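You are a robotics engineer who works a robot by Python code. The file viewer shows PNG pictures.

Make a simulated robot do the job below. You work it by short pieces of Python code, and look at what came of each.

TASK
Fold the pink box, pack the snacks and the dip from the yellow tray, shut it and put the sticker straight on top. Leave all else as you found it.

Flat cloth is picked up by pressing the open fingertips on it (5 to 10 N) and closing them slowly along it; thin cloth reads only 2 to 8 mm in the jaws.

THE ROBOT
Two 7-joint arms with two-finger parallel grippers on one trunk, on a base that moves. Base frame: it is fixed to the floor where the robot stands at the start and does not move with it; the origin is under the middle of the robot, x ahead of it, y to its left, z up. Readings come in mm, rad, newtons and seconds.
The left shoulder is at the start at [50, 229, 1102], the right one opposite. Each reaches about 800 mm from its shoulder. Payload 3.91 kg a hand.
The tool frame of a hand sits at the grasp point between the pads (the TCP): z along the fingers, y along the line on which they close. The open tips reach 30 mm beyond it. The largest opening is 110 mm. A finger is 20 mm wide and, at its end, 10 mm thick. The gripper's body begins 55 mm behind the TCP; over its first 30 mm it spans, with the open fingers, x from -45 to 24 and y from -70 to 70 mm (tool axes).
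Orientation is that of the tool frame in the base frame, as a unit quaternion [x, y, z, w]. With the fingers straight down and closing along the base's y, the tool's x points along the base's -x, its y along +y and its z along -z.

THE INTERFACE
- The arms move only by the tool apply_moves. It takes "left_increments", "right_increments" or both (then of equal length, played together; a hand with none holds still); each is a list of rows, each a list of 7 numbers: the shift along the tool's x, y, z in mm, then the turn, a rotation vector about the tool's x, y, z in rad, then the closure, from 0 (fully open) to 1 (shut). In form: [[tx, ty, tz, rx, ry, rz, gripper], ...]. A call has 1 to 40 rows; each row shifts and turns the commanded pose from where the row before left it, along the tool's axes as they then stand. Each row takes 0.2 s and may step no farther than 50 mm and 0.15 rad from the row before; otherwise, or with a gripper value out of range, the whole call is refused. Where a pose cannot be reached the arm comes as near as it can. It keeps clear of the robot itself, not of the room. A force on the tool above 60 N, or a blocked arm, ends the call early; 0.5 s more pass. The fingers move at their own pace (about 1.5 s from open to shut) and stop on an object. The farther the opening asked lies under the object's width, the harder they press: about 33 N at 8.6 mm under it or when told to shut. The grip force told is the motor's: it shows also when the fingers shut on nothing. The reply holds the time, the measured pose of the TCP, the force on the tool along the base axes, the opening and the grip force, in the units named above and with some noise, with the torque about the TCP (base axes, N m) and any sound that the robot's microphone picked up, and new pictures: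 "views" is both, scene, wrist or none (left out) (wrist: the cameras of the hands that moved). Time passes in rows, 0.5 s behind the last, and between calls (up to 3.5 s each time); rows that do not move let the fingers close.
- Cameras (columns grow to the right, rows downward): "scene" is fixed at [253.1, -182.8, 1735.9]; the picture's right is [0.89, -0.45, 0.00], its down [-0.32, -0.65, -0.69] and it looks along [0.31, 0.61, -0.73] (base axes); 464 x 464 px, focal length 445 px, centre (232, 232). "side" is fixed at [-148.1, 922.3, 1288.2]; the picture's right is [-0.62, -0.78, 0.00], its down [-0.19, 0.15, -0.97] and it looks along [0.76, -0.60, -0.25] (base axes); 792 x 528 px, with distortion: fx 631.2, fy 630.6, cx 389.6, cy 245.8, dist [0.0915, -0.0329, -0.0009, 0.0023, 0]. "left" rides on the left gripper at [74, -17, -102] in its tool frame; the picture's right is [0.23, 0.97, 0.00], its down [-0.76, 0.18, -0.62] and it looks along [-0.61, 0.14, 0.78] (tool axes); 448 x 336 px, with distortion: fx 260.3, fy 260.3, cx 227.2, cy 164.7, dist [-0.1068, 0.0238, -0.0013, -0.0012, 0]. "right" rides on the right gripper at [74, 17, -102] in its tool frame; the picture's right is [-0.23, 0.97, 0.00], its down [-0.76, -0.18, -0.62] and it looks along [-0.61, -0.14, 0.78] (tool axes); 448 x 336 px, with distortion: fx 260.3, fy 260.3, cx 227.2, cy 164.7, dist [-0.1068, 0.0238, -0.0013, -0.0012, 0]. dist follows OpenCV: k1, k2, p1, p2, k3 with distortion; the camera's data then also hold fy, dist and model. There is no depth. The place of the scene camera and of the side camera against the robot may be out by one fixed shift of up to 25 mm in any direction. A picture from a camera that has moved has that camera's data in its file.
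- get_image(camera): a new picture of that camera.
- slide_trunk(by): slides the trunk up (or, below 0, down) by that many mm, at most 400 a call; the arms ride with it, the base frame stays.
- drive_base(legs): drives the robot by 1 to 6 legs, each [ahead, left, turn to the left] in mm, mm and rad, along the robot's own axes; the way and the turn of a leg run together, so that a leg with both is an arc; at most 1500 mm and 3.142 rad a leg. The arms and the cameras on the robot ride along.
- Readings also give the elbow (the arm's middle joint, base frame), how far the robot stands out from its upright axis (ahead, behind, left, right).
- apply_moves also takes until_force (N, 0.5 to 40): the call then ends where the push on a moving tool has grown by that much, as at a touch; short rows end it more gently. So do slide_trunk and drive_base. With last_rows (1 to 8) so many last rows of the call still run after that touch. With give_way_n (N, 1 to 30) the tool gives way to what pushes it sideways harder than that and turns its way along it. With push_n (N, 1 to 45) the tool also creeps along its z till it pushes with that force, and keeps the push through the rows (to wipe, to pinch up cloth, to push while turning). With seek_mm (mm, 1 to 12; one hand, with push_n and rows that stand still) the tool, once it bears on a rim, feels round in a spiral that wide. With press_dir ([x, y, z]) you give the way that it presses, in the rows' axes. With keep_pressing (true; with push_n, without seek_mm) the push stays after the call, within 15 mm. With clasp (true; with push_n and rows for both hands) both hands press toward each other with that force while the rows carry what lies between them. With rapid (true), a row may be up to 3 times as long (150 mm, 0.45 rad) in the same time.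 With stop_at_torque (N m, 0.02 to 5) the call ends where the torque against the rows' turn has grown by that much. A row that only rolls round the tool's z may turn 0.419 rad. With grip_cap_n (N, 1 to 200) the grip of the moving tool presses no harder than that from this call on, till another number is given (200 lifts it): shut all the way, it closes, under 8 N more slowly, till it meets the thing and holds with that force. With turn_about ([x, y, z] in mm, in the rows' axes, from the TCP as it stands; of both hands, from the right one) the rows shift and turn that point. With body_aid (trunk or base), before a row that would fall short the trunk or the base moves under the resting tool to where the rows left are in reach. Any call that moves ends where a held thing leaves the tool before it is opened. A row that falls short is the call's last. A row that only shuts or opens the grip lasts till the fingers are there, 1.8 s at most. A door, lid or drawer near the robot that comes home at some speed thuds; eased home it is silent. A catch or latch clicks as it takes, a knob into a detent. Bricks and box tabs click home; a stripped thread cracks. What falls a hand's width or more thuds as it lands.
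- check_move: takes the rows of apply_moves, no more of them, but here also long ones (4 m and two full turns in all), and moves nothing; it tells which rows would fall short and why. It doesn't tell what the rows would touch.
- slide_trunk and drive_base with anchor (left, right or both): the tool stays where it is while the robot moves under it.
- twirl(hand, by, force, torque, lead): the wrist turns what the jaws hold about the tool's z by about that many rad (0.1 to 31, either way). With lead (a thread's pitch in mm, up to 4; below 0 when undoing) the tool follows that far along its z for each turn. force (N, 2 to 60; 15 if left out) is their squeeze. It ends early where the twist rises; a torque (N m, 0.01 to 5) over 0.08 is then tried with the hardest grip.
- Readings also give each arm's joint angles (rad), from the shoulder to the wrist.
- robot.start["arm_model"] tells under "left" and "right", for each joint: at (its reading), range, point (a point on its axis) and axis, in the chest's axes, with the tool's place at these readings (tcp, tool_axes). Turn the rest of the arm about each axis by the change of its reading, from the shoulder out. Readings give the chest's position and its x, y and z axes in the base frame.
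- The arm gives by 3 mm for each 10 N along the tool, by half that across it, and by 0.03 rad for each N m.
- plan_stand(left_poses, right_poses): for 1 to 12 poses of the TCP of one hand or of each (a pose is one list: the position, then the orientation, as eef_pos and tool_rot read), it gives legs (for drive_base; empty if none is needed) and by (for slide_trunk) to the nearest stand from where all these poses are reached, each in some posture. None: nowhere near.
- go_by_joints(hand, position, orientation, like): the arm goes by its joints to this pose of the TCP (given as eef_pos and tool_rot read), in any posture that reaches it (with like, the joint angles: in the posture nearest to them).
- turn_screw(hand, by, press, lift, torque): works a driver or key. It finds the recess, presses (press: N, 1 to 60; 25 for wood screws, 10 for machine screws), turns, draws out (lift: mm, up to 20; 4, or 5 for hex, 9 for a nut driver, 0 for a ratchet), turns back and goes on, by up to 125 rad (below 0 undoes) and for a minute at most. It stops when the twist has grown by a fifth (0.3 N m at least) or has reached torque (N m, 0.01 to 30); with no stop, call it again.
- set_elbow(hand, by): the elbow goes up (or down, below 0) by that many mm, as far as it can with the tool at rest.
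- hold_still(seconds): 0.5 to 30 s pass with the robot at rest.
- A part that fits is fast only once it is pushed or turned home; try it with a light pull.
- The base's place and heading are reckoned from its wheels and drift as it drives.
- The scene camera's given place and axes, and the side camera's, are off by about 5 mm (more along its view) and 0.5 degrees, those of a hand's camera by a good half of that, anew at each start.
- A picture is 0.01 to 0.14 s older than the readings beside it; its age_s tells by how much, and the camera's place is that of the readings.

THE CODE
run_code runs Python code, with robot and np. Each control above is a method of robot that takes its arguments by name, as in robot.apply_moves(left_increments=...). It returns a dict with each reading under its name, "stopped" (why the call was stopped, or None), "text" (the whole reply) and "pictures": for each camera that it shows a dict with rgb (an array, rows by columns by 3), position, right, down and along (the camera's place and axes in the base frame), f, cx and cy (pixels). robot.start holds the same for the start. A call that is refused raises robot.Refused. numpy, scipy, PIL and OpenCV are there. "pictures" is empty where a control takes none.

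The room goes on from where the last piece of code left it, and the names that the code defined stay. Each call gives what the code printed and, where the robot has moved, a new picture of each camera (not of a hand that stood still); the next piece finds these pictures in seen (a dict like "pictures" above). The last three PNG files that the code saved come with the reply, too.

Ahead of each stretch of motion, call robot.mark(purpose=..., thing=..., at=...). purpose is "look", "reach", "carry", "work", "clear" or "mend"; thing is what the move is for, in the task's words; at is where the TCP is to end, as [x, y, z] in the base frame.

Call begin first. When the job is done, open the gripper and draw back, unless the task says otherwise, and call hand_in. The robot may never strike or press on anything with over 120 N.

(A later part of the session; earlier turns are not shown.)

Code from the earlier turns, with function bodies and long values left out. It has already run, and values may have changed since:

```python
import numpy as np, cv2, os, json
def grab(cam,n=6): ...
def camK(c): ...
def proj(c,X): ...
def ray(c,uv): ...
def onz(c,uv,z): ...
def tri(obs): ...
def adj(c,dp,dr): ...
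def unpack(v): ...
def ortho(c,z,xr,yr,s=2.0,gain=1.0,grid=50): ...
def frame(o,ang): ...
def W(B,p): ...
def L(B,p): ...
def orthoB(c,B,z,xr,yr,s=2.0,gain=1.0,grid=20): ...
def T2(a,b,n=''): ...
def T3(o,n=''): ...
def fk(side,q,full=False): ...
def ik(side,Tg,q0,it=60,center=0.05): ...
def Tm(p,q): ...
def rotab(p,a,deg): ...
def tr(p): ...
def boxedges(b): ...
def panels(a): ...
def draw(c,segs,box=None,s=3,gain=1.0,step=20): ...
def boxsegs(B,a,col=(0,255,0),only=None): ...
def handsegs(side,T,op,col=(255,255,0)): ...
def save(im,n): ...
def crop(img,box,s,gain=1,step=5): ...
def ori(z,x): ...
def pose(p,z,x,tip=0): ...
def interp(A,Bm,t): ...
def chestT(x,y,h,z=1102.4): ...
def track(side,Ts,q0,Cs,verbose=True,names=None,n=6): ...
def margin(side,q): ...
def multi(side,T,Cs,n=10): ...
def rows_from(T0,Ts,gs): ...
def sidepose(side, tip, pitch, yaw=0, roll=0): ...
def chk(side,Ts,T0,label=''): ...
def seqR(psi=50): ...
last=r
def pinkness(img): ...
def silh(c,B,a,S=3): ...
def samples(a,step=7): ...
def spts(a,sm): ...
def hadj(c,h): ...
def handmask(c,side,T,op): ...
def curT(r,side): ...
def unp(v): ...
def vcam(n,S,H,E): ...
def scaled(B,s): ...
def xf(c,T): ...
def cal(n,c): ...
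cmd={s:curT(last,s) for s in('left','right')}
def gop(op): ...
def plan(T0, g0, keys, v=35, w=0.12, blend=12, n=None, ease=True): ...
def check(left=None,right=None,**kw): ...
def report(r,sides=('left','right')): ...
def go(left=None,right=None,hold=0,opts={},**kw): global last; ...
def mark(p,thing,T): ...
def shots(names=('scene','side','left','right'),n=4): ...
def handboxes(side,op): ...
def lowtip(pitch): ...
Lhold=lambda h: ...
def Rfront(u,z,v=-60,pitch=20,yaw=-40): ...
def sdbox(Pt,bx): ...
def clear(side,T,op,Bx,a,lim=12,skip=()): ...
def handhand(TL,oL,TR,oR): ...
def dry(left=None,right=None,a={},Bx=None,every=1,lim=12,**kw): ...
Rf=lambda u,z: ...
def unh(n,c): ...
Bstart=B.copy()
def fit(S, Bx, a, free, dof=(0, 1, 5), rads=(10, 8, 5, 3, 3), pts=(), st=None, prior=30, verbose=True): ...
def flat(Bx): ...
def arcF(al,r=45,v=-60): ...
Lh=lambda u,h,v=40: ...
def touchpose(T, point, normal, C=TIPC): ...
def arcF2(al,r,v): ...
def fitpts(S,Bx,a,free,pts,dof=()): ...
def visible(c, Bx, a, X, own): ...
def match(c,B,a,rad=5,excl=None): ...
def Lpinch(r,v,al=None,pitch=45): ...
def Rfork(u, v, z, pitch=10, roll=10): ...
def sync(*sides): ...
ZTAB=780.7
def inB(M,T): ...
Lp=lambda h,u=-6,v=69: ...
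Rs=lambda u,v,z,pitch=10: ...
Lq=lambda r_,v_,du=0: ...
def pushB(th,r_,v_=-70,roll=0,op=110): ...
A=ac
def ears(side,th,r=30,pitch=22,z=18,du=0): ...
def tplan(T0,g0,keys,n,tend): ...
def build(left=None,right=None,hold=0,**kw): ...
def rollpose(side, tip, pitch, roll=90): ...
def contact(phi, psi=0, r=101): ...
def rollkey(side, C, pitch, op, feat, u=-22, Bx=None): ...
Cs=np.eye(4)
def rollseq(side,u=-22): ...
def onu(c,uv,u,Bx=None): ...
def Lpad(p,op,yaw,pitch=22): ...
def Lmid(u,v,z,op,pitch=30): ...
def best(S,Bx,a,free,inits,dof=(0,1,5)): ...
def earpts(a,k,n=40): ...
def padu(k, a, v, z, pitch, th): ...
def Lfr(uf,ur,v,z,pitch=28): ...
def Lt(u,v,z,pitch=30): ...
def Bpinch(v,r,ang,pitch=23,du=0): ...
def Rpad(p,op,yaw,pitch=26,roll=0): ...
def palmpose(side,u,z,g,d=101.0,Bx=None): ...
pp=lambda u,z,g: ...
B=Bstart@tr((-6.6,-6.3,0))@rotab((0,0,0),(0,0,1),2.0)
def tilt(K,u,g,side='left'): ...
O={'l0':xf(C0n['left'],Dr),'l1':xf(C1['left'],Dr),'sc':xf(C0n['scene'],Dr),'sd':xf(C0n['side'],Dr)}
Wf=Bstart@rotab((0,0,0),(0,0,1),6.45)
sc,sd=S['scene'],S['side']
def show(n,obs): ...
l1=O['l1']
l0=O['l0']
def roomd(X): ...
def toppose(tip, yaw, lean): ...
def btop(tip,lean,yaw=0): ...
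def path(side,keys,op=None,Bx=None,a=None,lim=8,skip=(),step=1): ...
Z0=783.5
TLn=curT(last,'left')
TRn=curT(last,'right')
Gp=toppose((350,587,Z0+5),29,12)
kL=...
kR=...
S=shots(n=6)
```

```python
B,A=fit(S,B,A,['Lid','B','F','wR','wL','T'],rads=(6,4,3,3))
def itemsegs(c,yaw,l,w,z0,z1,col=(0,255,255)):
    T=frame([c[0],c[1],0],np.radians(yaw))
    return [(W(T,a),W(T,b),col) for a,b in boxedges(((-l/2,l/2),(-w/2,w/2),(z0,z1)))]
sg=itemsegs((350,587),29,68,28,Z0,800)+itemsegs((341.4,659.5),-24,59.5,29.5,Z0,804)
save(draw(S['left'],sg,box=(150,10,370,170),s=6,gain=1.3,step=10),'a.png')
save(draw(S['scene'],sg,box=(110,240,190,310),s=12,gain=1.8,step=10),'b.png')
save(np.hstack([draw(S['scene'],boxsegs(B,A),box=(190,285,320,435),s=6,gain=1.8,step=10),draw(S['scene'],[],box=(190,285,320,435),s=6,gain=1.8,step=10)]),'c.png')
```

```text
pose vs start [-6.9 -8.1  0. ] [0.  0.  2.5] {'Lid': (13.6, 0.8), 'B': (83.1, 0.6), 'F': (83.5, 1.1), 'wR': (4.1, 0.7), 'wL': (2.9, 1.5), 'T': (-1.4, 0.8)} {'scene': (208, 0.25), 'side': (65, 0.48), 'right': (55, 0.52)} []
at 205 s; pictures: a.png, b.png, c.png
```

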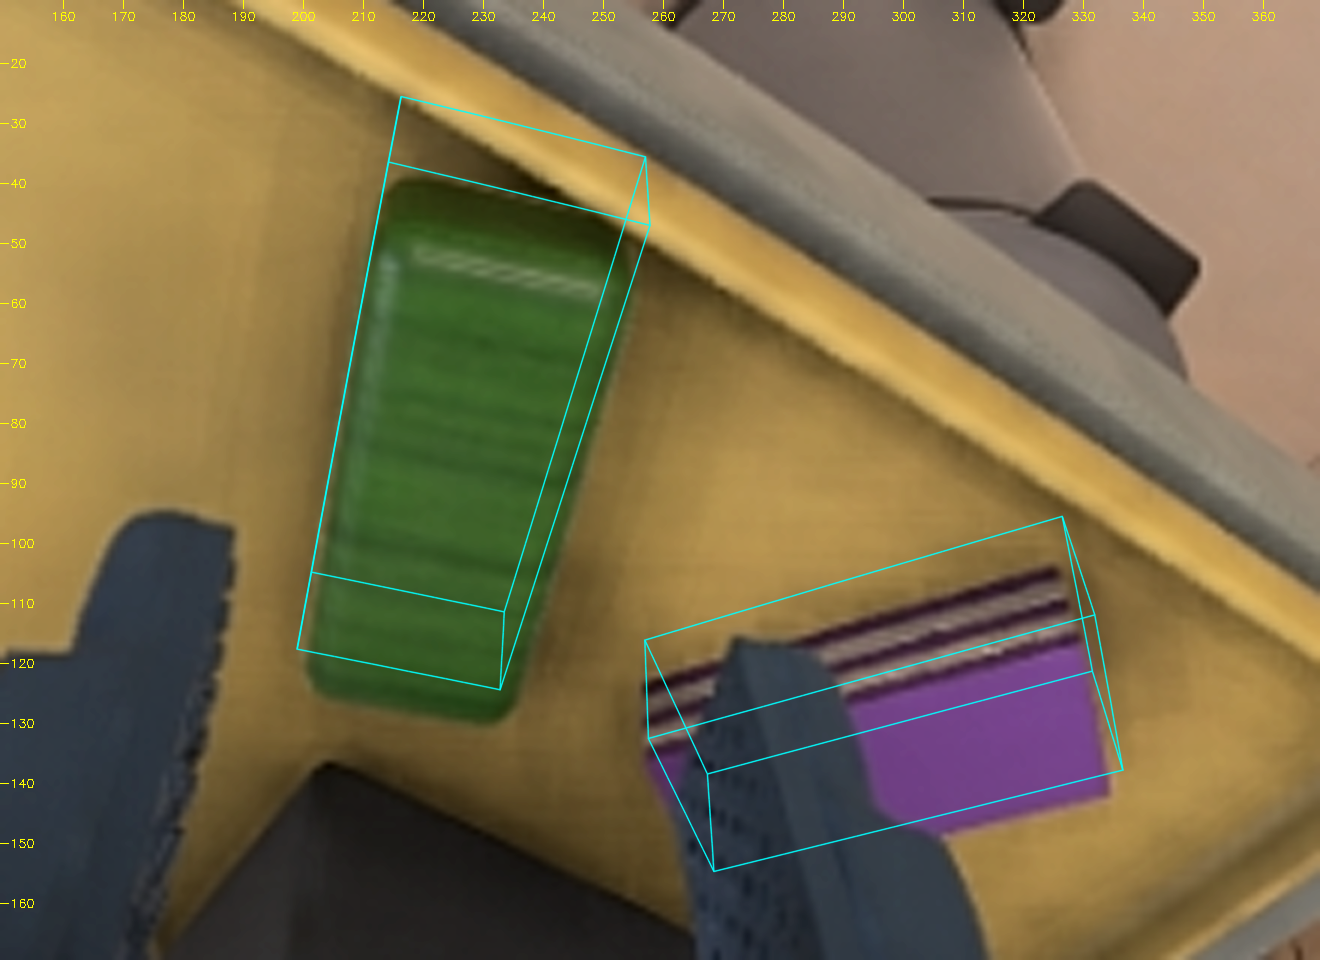

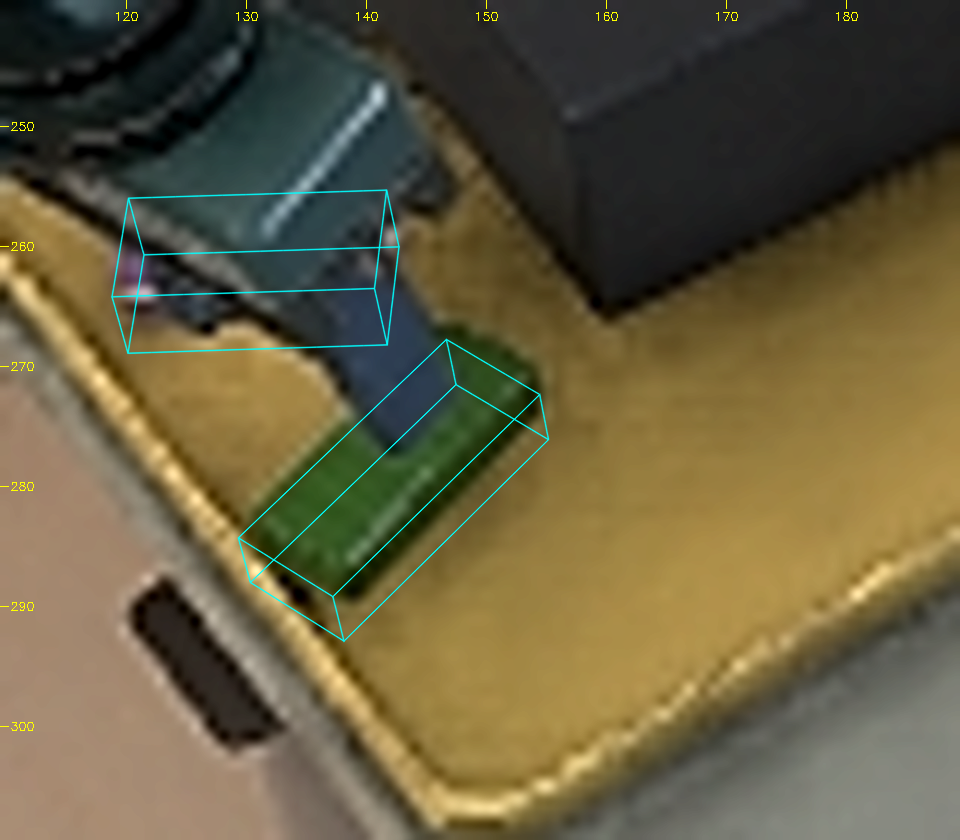

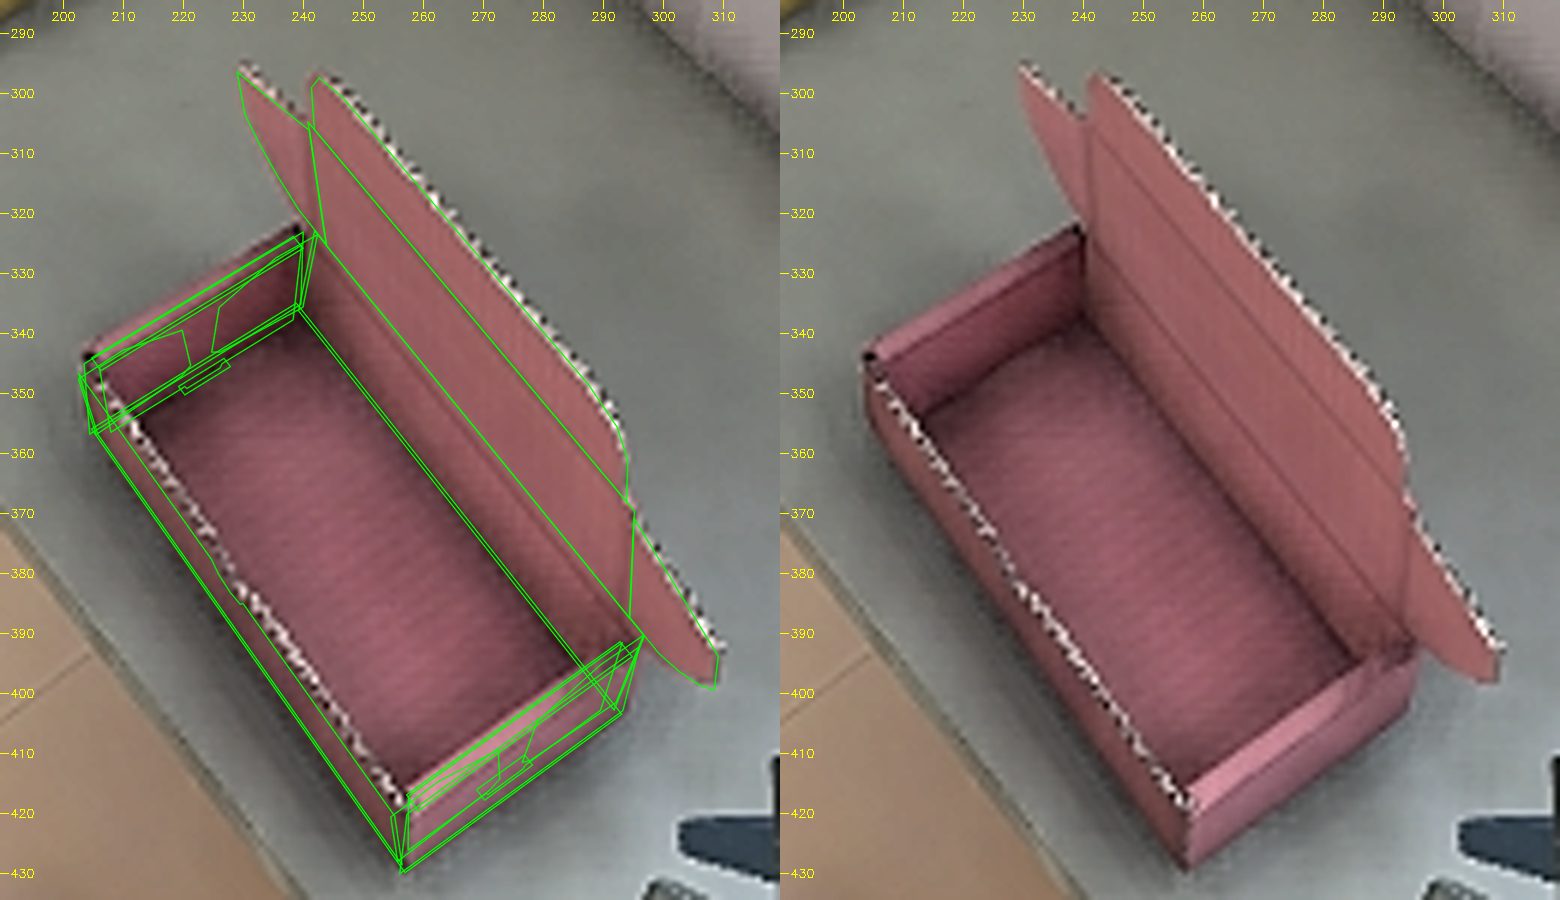

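```python
sc,lc=S['scene'],S['left']; Sg=S
show('disp bottom FR',[(sc,(160.2,266.0)),(lc,(204.3,136.3))])
save(np.hstack([draw(l0,[],box=(315,25,425,125),s=8,gain=1.2,step=10),draw(l1,[],box=(130,0,250,100),s=8,gain=1.2,step=10)]),'a.png')
B=Bstart@tr((-6.6,-6.3,0))@rotab((0,0,0),(0,0,1),2.0); A.update(F=89,B=86,Lid=9,wR=0,wL=0,T=0)
save(draw(S['right'],boxsegs(B,A),box=(200,0,448,120),s=6,gain=1.0,step=10),'b.png')
save(draw(S['side'],boxsegs(B,A),box=(400,270,560,400),s=8,gain=1.8,step=10),'c.png')
```

```text
disp bottom FR [409.9 613.4 789.4] wall fr [ 11.7 392.1   5.8] [array([0. , 0.2]), array([0.2, 0.5])]
at 205 s; pictures: a.png, b.png, c.png
```

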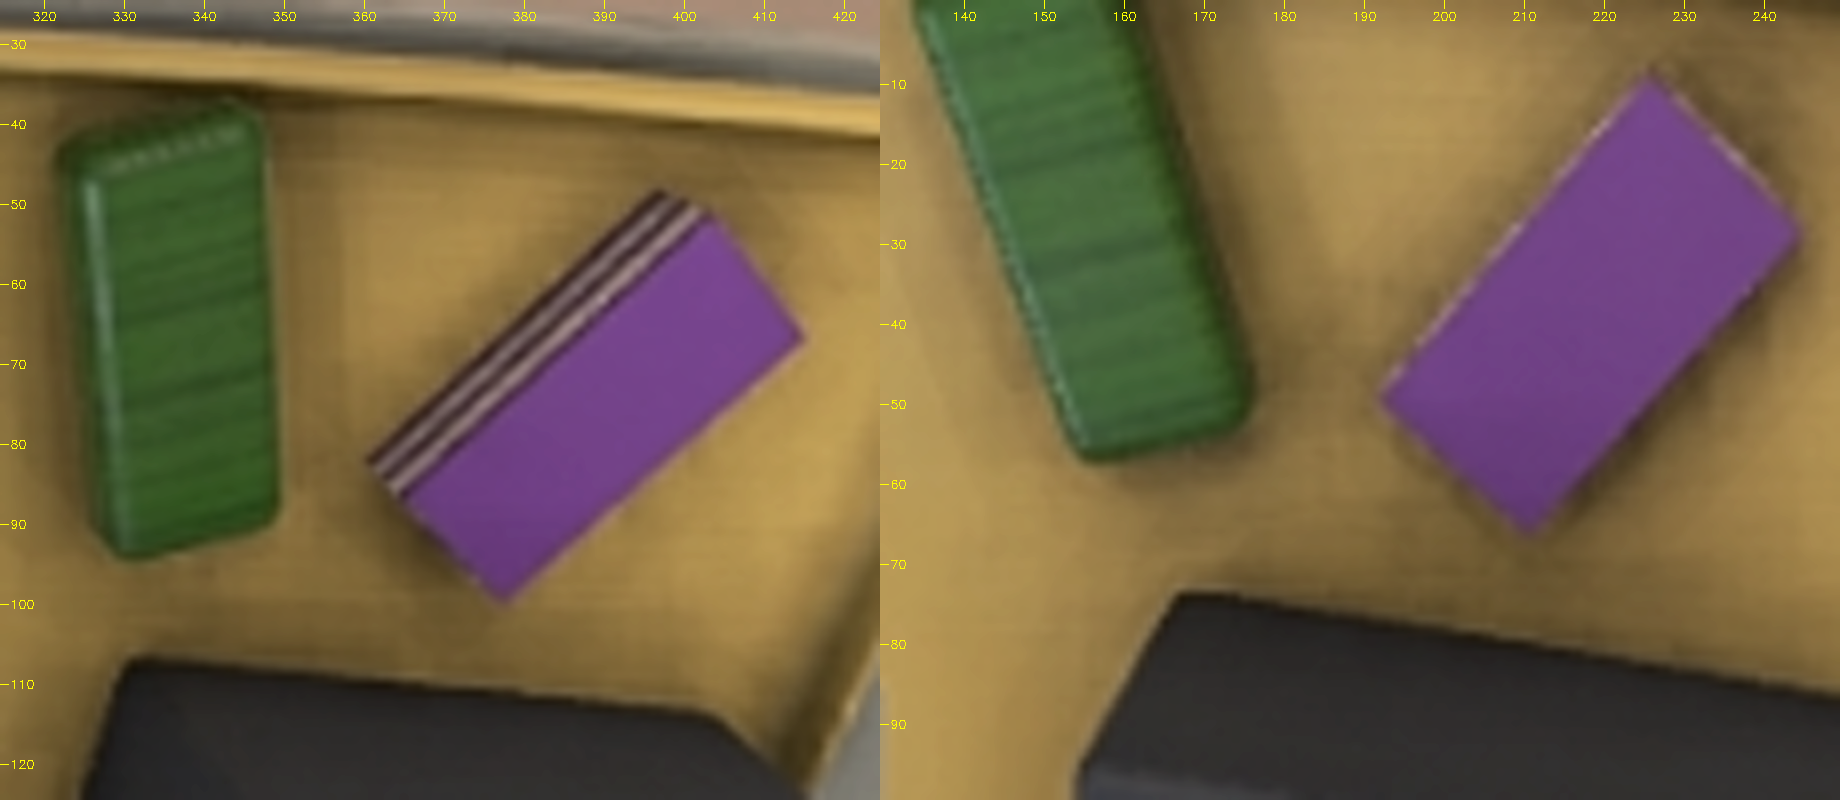

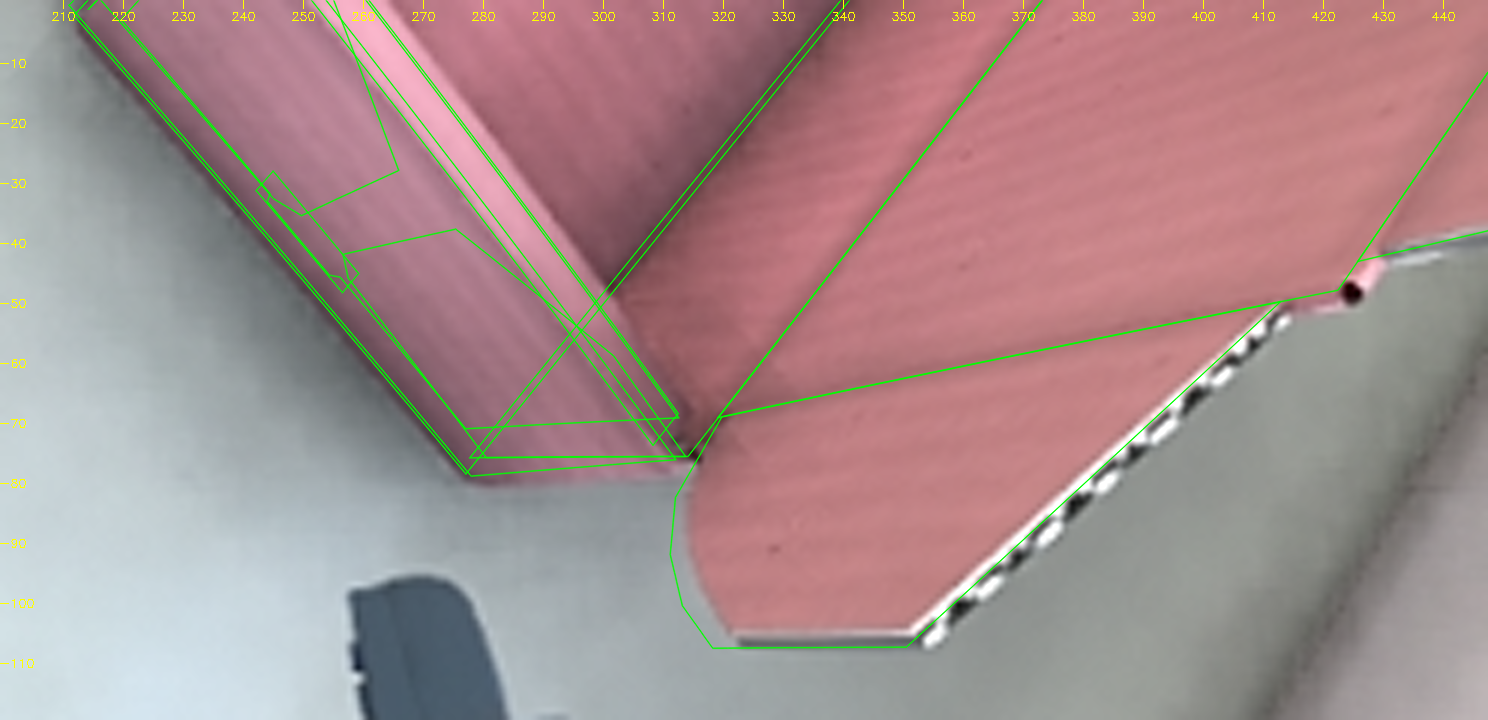

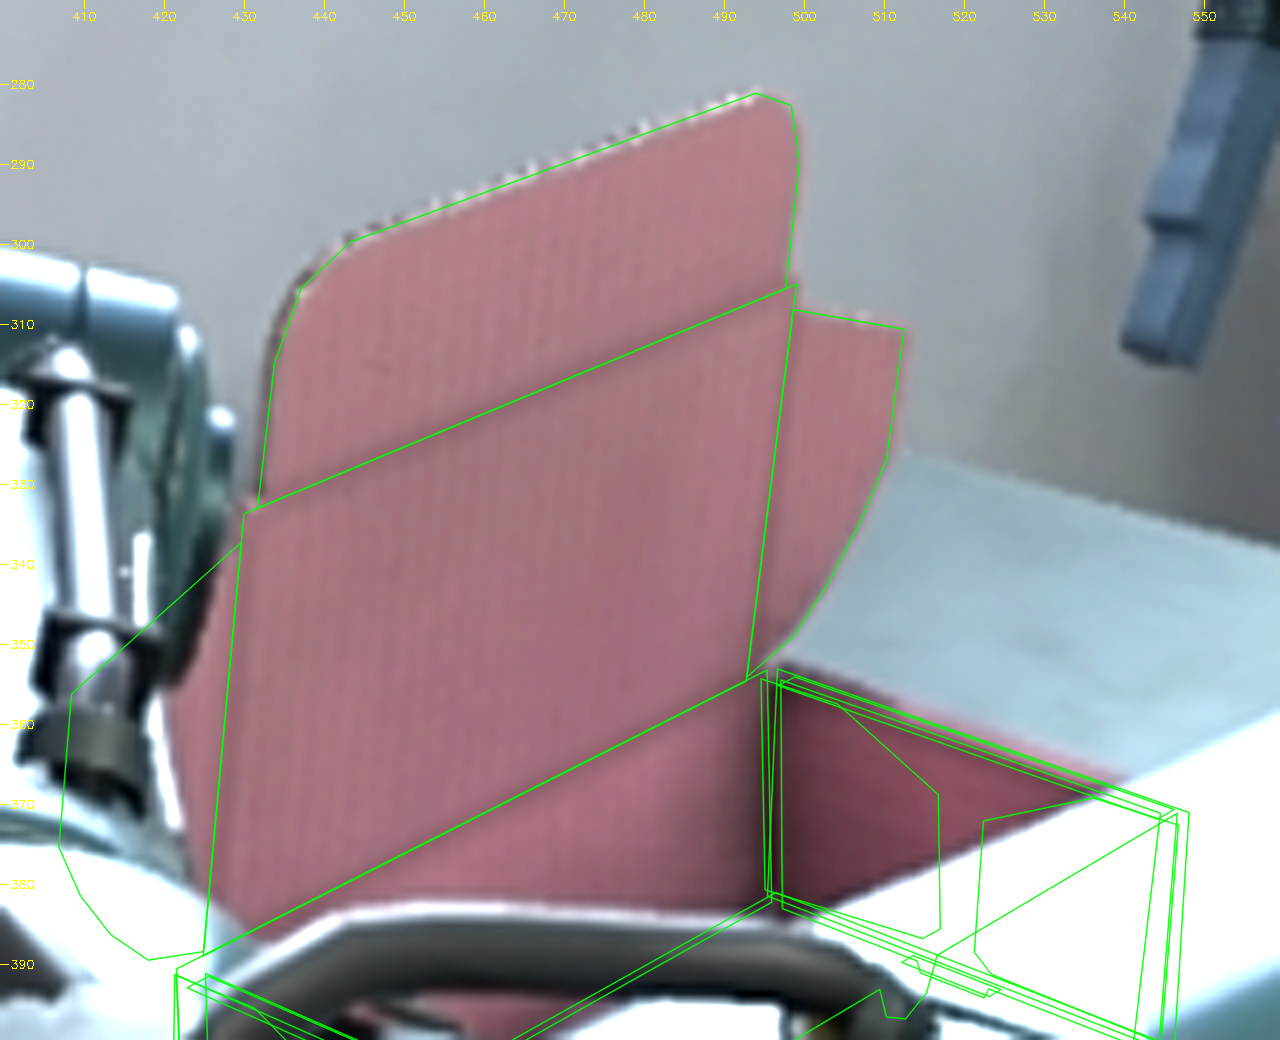

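```python
wc=[show('NR',[(l0,(403.3,51)),(l1,(226,8.3)),(lc,(329.5,117))]),
show('NL',[(l0,(415,67)),(l1,(244.7,29)),(lc,(334.3,142))]),
show('FR',[(l0,(365,87)),(l1,(192,49.5)),(lc,(257,135.5))]),
show('FL',[(l0,(377.3,100)),(l1,(210.5,66.3))])]
show('bNR',[(l0,(397,48)),(lc,(326,103.7))]); show('bFR',[(l0,(360.3,82)),(lc,(256.5,123.5))])
for nm,X,uv in [('NR',wc[0],(326,103.7)),('FR',wc[2],(256.5,123.5))]:
    zs=np.arange(775,800,0.25); e=[np.linalg.norm(proj(lc,[X[0],X[1],z])[0]-uv) for z in zs]; print(nm,zs[np.argmin(e)],min(e))
for z in (785,787,789): print(z,onz(lc,(204.3,136.3),z).round(1),onz(l1,(166.5,73.7),z).round(1),onz(l0,(330,106.7),z).round(1),onz(sc,(160.2,266),z).round(1))
for z in (797,800,803): print(z,[onz(lc,p,z).round(1).tolist() for p in [(233,52),(217,127.5)]],[onz(l0,p,z).round(1).tolist() for p in [(336,42.5),(340,92)]],[onz(sc,p,z).round(1).tolist() for p in [(134,285.5),(150.5,268.5)]])
```

```text
NR [308.6 657.6 806.9] wall fr [-78.2 456.3  23.3] [array([0.4, 1.6]), array([-1. ,  0.6]), array([ 2.4, -2.6])]
NL [321.4 684.4 806.9] wall fr [-60.1 479.9  23.4] [array([0. , 1.2]), array([-0.5, -0. ]), array([ 1.4, -1.3])]
FR [362.4 633.6 806.3] wall fr [-30.6 421.7  22.7] [array([0.5, 0.6]), array([-0.5,  0.2]), array([ 0.6, -1.3])]
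FL [374.6 660.5 804.9] wall fr [-13.1 445.5  21.3] [array([-0.1,  0.2]), array([ 0. , -0.2])]
bNR [306.2 645.6 807.3] wall fr [-83.  445.1  23.7] [array([-0.,  0.]), array([0., 0.])]
bFR [358.9 628.  799.5] wall fr [-35.1 417.   15.9] [array([0.7, 0.2]), array([-0.8, -0.8])]
NR 793.25 2.3059314147291596
FR 793.25 0.6821895876406928
785 [413.3 615.2 785. ] [408.4 608.5 785. ] [407.5 610.6 785. ] [410.9 617.5 785. ]
787 [411.5 614.2 787. ] [407.6 608.7 787. ] [406.7 609.5 787. ] [410.5 615.9 787. ]
789 [409.8 613.1 789. ] [406.8 609.  789. ] [406.  608.5 789. ] [410.1 614.3 789. ]
797 [[327.9, 574.6, 797.0], [386.9, 610.2, 797.0]] [[322.1, 573.5, 797.0], [379.5, 607.9, 797.0]] [[323.5, 576.0, 797.0], [381.9, 611.2, 797.0]]
800 [[326.7, 573.6, 800.0], [384.6, 608.6, 800.0]] [[321.7, 572.1, 800.0], [378.6, 606.3, 800.0]] [[323.2, 573.6, 800.0], [381.4, 608.8, 800.0]]
803 [[325.5, 572.7, 803.0], [382.3, 606.9, 803.0]] [[321.4, 570.8, 803.0], [377.7, 604.6, 803.0]] [[322.9, 571.3, 803.0], [380.9, 606.3, 803.0]]
at 205 s; pictures: none, as the robot has not moved
```

```python
sync('left','right'); ZT=788.5
Gp=toppose((354.5,591,ZT+3.8),30.5,12)
mark('reach','green snack bar',Gp)
go([(0.9,Gp,gop(44)),(1.5,Gp,gop(20))],hold=3,opts=dict(grip_cap_n=12))
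S=shots(('left',),3); save(draw(S['left'],[],s=2,gain=1.4),'a.png')
Hv=btop((-3,62,74),12)
kL=[(0.7,tr((-2,-6,48))@Gp,None),(1.7,toppose((420,420,Z0+82),17,12),None),(2.5,Hv,None)]
path('left',kL); check(kL)
```

```text
left tip(box) [-70.9 381.9   7.4] err [-0.8 -1.  -1.3] [-0.004  0.005 -0.002] F(box) [-0.5  0.4 -0.5] M [0.02, -0.01, 0.01] open 22.8 grip 8.5 q [ 0.72  1.46 -1.03  2.22  1.12 -1.31  1.24]
t 209.0 stopped: None ["left joints allow a turn about the tool's z of: [4.189, -1.745]"]
13 rows: every row is in reach
at 209 s; pictures: scene, left, side, a.png
```

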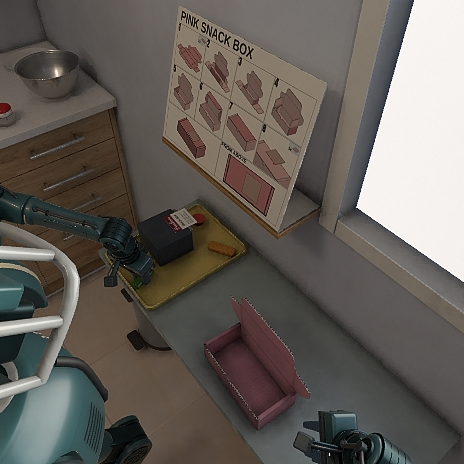

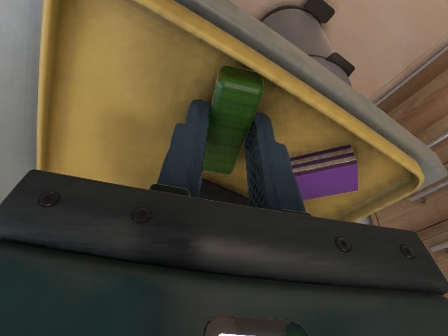

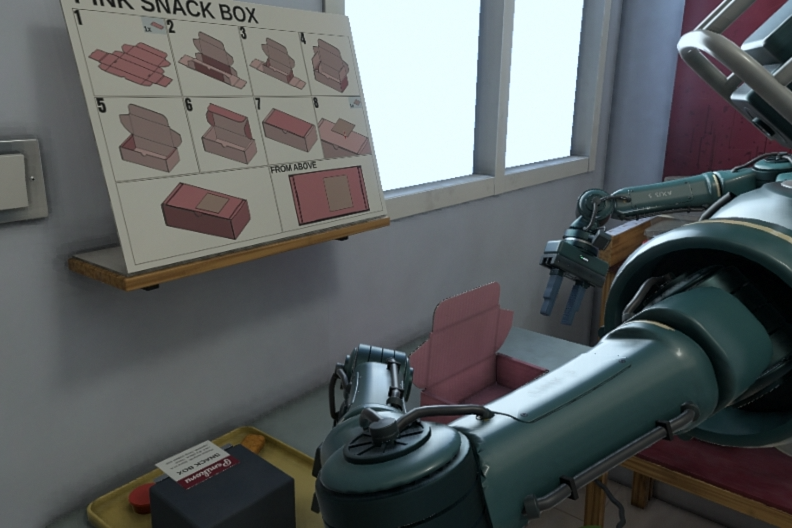

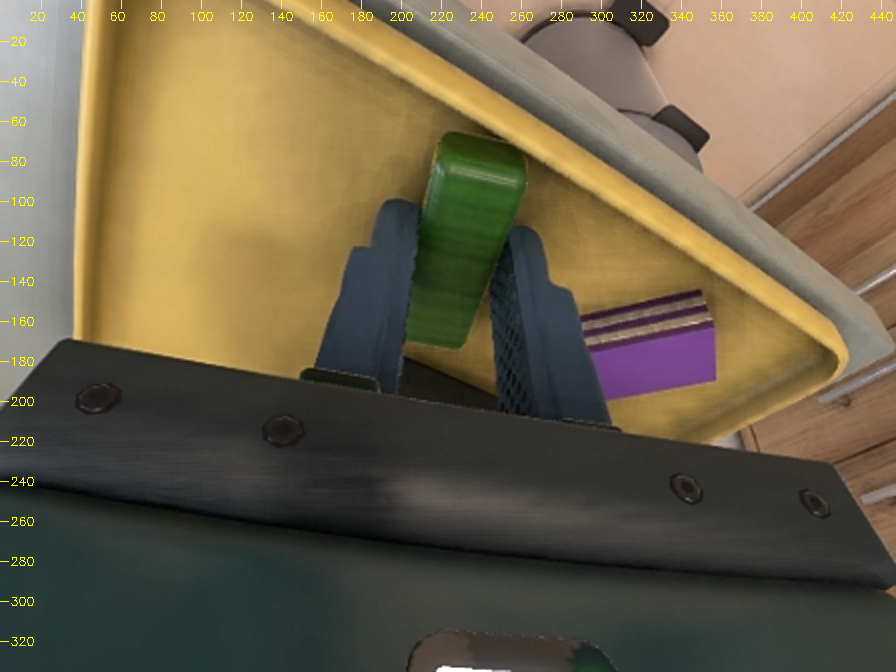

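```python
Hv=btop((-3,63,74),12)
kL=[(0.7,tr((0,-4,48))@Gp,None),(1.7,toppose((420,420,Z0+82),17,12),None),(2.5,Hv,None)]
mark('carry','green snack bar',btop((6,64,3),12))
go(kL)
S=shots(n=4)
TL=curT(last,'left'); rel=np.linalg.inv(Gp)
Tn=btop((6,64,3),12)
save(draw(S['left'],boxsegs(B,A),s=3,gain=1.2),'a.png')
```

```text
left tip(box) [-3.4 62.6 71.7] err [-0.1 -0.6 -2.3] [0.004 0.007 0.002] F(box) [ 0.6 -0.3 -0.7] M [-0.01, 0.0, -0.01] open 22.5 grip 7.2 q [ 1.19  0.39 -1.25  1.88  1.08 -1.8   1.39]
t 212.1 stopped: None ["left joints allow a turn about the tool's z of: [4.538, -1.745]"]
at 212 s; pictures: scene, left, side, a.png
```

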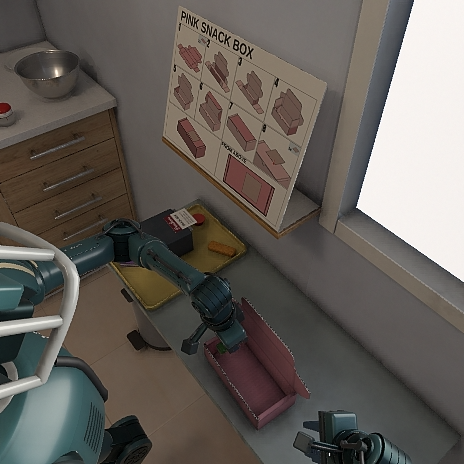

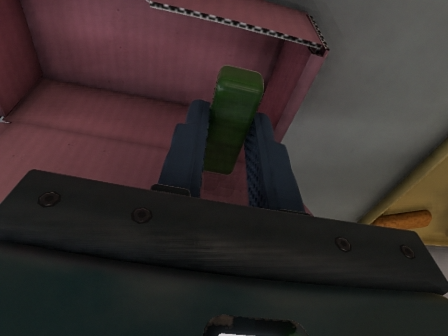

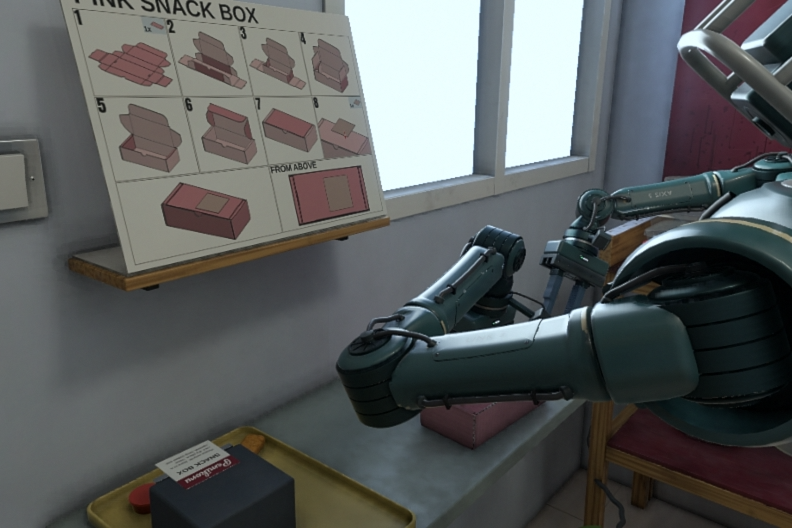

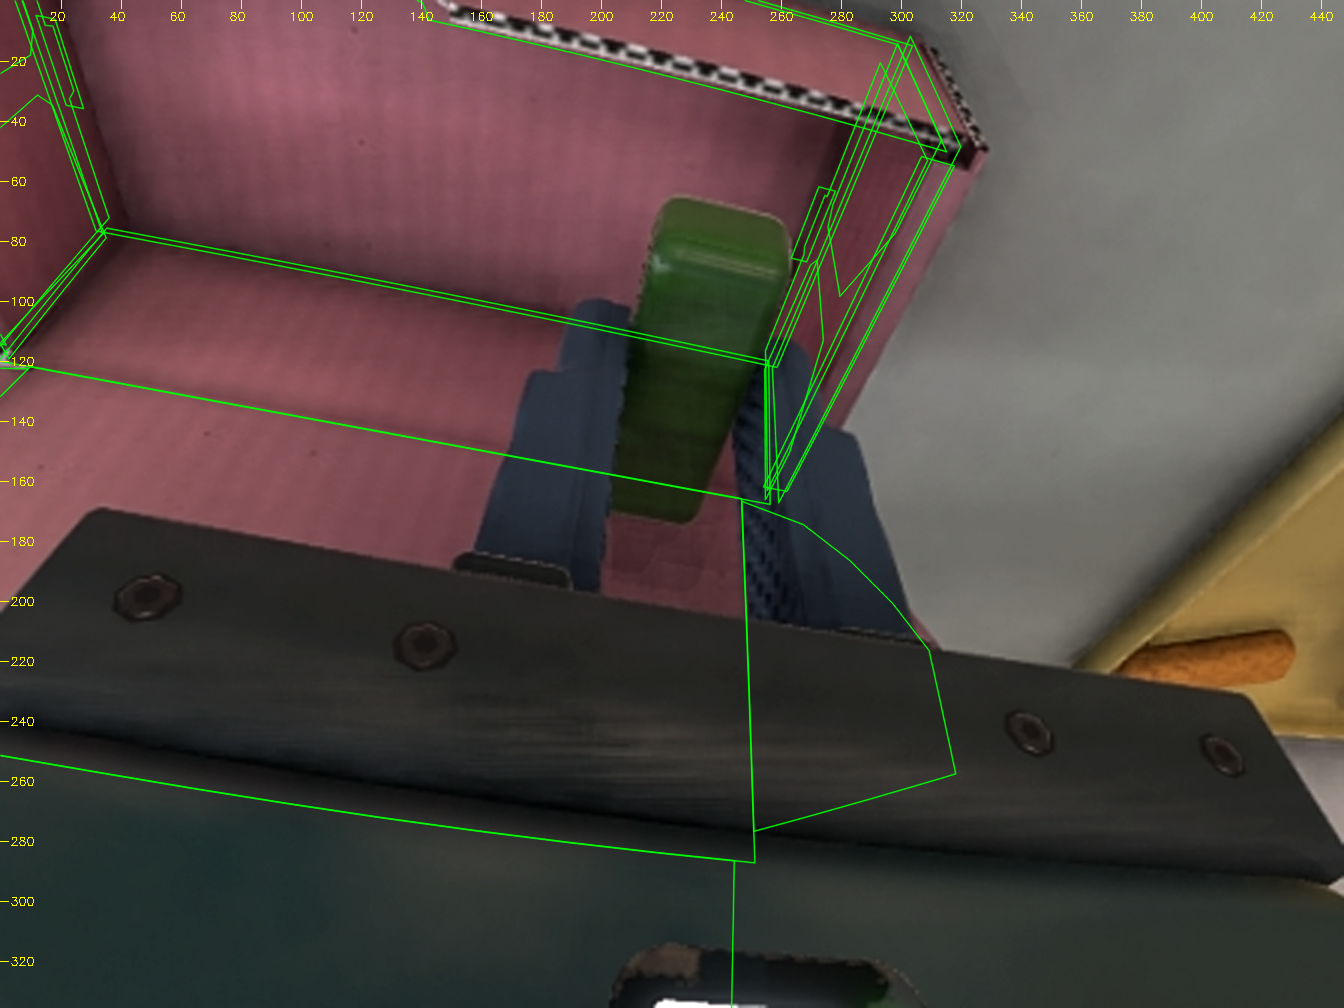

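```python
c=[onz(Sg['left'],p,802.5) for p in [(329.5,117),(334.3,142),(257,135.5)]]; print(np.round(c,1),np.linalg.norm(c[0]-c[1]),np.linalg.norm(c[0]-c[2]))
wcen=(c[1]+c[2])/2; wy=np.degrees(np.arctan2(*(c[2]-c[0])[[1,0]])); print(wcen,wy)
Tn=btop((7,65.5,5.8),12)
mark('carry','green snack bar',Tn)
go([(0.6,btop((4,65,30),12),None),(1.3,Tn,None),(1.5,Tn,None),(1.9,Tn,gop(29))],hold=1)
Wp=toppose((wcen[0],wcen[1],ZT+3.8),wy,12)
kL=[(0.8,btop((-3,65.5,74),12),None),(1.8,toppose((395,480,Z0+88),-8,12),gop(46)),(2.8,Wp@tr((0,0,-50)),gop(46))]
path('left',kL); check(kL)
if abs(last['left_opening']-29)<1.5:
    mark('reach','wafer',Wp); go(kL)
    S=shots(n=4)
    save(draw(S['left'],itemsegs(wcen,wy,59.5,29.5,ZT,802.5),s=3,gain=1.2),'a.png'); save(draw(S['scene'],boxsegs(B,A),box=(190,285,320,435),s=6,gain=1.8,step=10),'b.png')
```

```text
[[312.7 662.4 802.5]
 [324.8 689.7 802.5]
 [366.2 637.1 802.5]] 29.803213530337953 59.183123204952
[345.51432773 663.39136592 802.5       ] -25.3546637792713
left tip(box) [ 7.6 65.2  3.3] err [ 0.8 -0.3 -2.5] [0.002 0.007 0.002] F(box) [-1.2  0.5 -0.2] M [-0.01, 0.02, 0.0] open 29.1 grip 0.1 q [ 1.1   0.41 -1.34  1.81  0.96 -1.65  1.34]
t 214.4 stopped: None ["left joints allow a turn about the tool's z of: [4.538, -2.094]"]
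0 [ 6. 65. 13.] [(2.6, 'f+2', 'sL'), (3.6, 'f+2', 'iL'), (5.1, 'f+2', 'eBL'), (5.1, 'f+2', 'eFL')]
1 [ 5. 65. 31.] [(2.7, 'f+2', 'sL'), (3.7, 'f+2', 'iL'), (6.7, 'f+', 'sL'), (7.7, 'f+', 'iL')]
2 [ 2. 65. 52.] [(6.8, 'f+', 'sL'), (7.8, 'f+', 'iL')]
16 rows: every row is in reach
left tip(box) [-78.7 460.9  53.9] err [-0.5 -0.7 -3.8] [-0.001  0.004  0.001] F(box) [-0.4  1.   0. ] M [0.0, -0.01, -0.02] open 51.0 grip 0.1 q [ 0.94  1.74 -1.18  2.03  1.61 -1.12 -0.24]
t 218.6 stopped: None ["left joints allow a turn about the tool's z of: [2.618, -3.142]"]
at 219 s; pictures: scene, left, side, a.png, b.png
```

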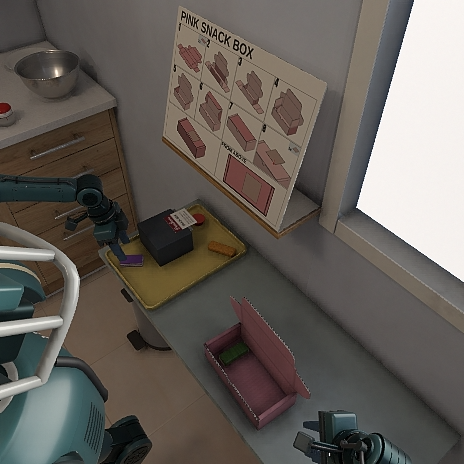

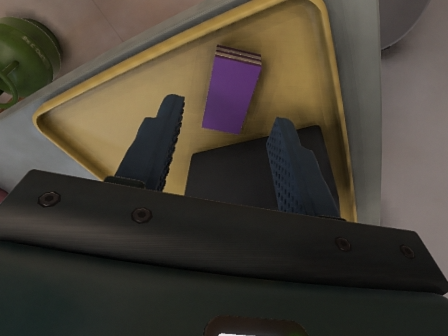

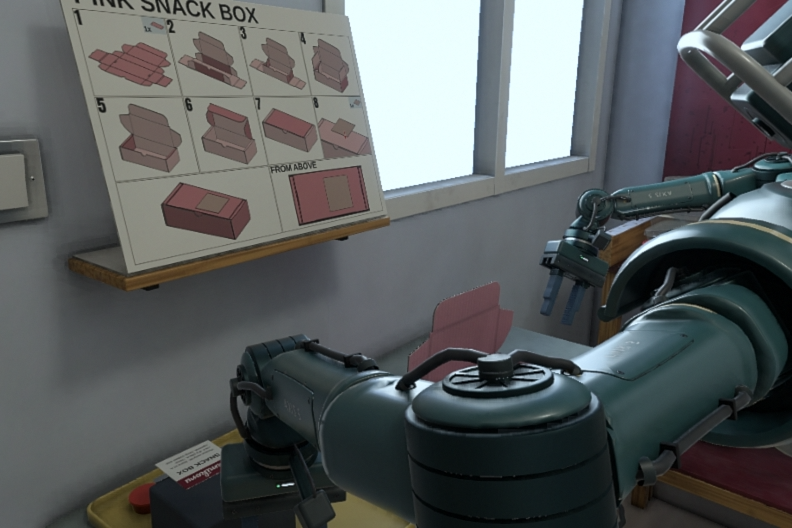

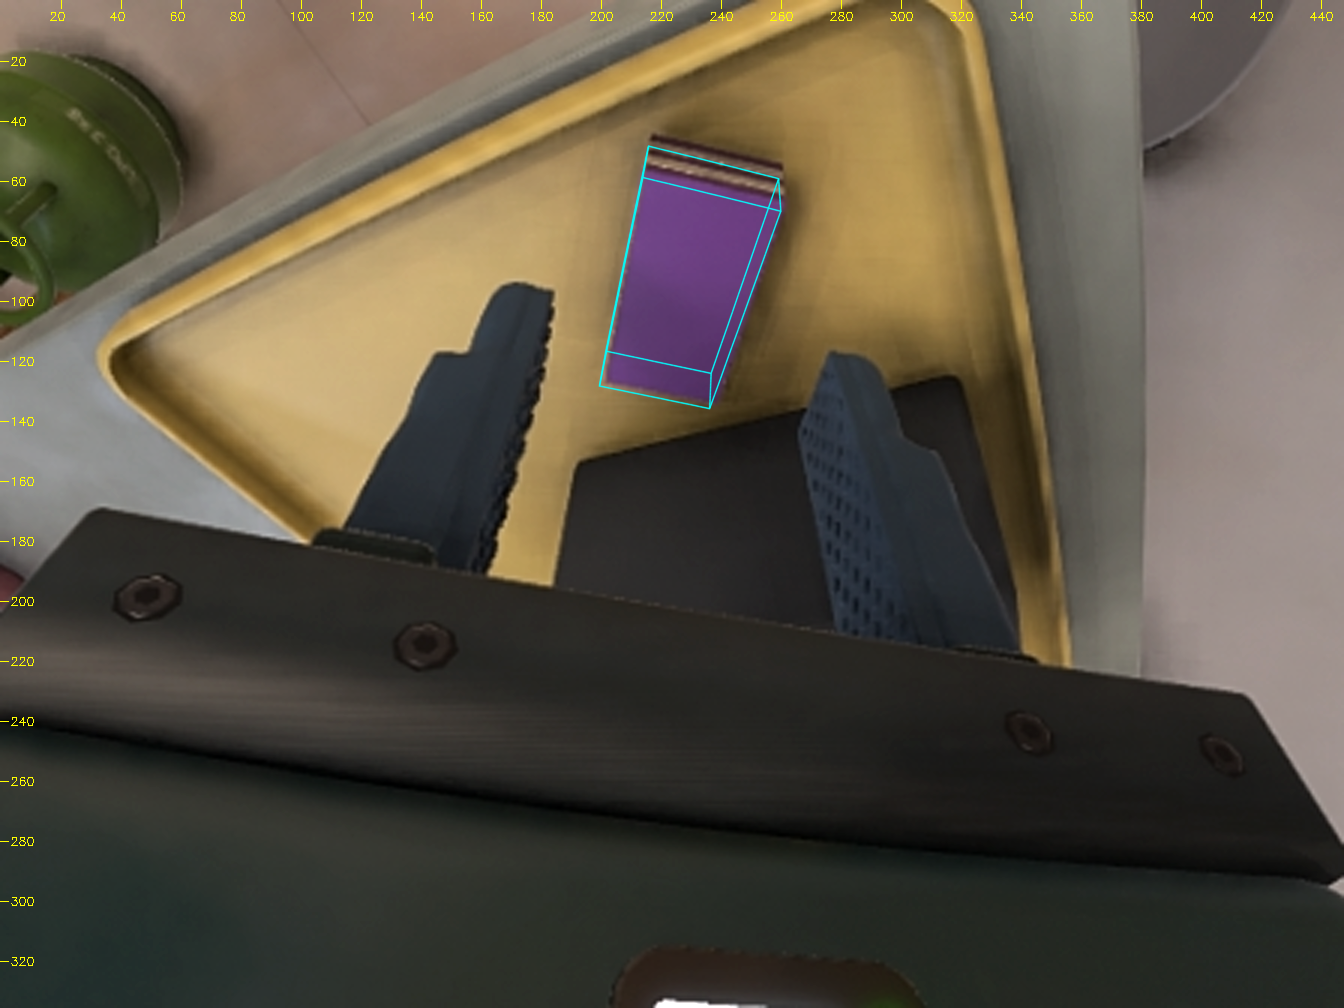

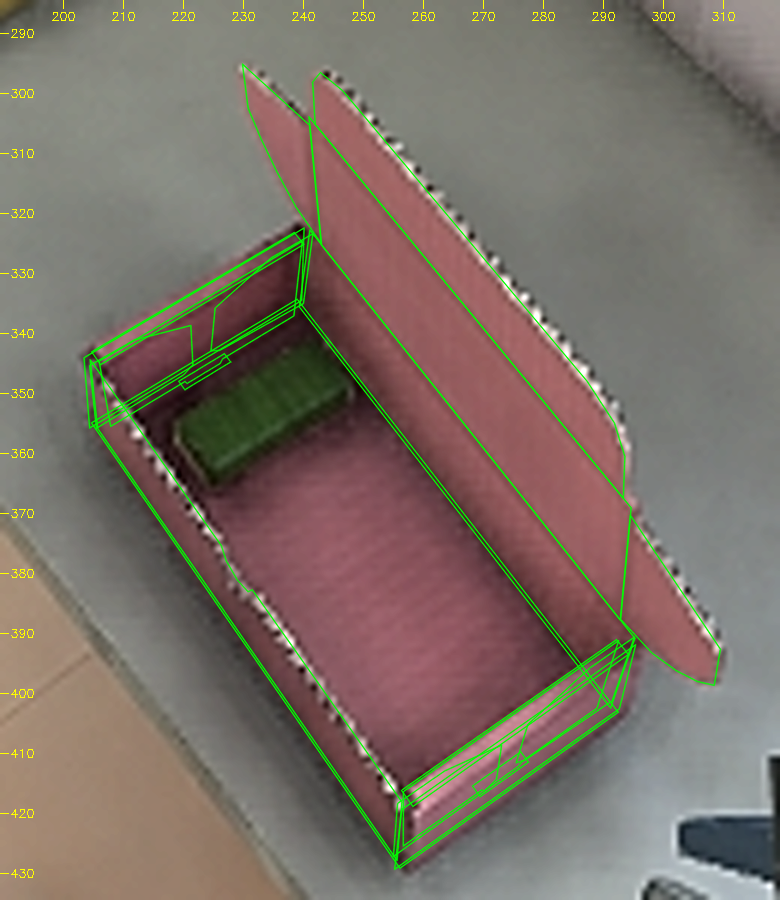

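```python
show('disp',[(Sg['left'],(204.3,136.3)),(S['left'],(192,153.3)),(sc,(160.2,266))]); show('bNR',[(Sg['left'],(326,103.7)),(S['left'],(216.5,44.5))]); show('NR',[(Sg['left'],(329.5,117)),(S['left'],(214.5,59))])
eL=curT(last,'left')[:3,3]-cmd['left'][:3,3]
Wp=tr(-eL*[1,1,0.8])@toppose((wcen[0],wcen[1],791.8),wy,12)
mark('reach','wafer',Wp)
go([(0.9,Wp,gop(46)),(1.3,Wp,gop(26))],hold=3)
Hv=btop((3,20,76),12)
kL=[(0.7,tr((0,-4,50))@Wp,None),(1.8,toppose((400,470,Z0+84),-8,12),None),(2.8,Hv,None)]
if 26.5<last['left_opening']<31:
    mark('carry','wafer',btop((12,28,3),12)); go(kL)
    S=shots(n=4)
    gs=[(W(B,a),W(B,b),(0,255,255)) for a,b in boxedges(((-27,42),(53,77.5),(0,15)))]
    save(draw(S['left'],boxsegs(B,A)+gs,s=3,gain=1.3),'a.png')
```

```text
disp [410.4 614.6 787.2] wall fr [ 12.4 393.2   3.7] [array([ 1.1, -0.2]), array([0.1, 1.1]), array([0.1, 0.3])]
bNR [312.  663.3 785.1] wall fr [-73.7 461.2   1.5] [array([ 0.4, -0.5]), array([0.3, 0.8])]
NR [312.9 663.  801.8] wall fr [-72.9 460.8  18.3] [array([-0.,  0.]), array([-0., -0.])]
left tip(box) [-68.9 455.6   9.1] err [ 0.  -0.9 -2.1] [-0.003  0.005  0.   ] F(box) [0.6 0.2 0.4] M [-0.02, 0.0, 0.04] open 29.3 grip 9.9 q [ 0.88  1.66 -1.23  1.98  1.53 -1.02 -0.21]
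t 222.1 stopped: None ["left joints allow a turn about the tool's z of: [2.793, -3.142]"]
left tip(box) [ 2.7 20.3 72.7] err [-0.3  0.3 -3.3] [-0.002  0.005 -0.002] F(box) [-1.2  0.3 -1. ] M [-0.01, -0.05, 0.01] open 29.3 grip 9.4 q [ 1.25  0.27 -1.3   1.77  1.08 -1.77  1.42]
t 226.4 stopped: None ["left joints allow a turn about the tool's z of: [4.538, -1.745]"]
at 226 s; pictures: scene, left, side, a.png
```

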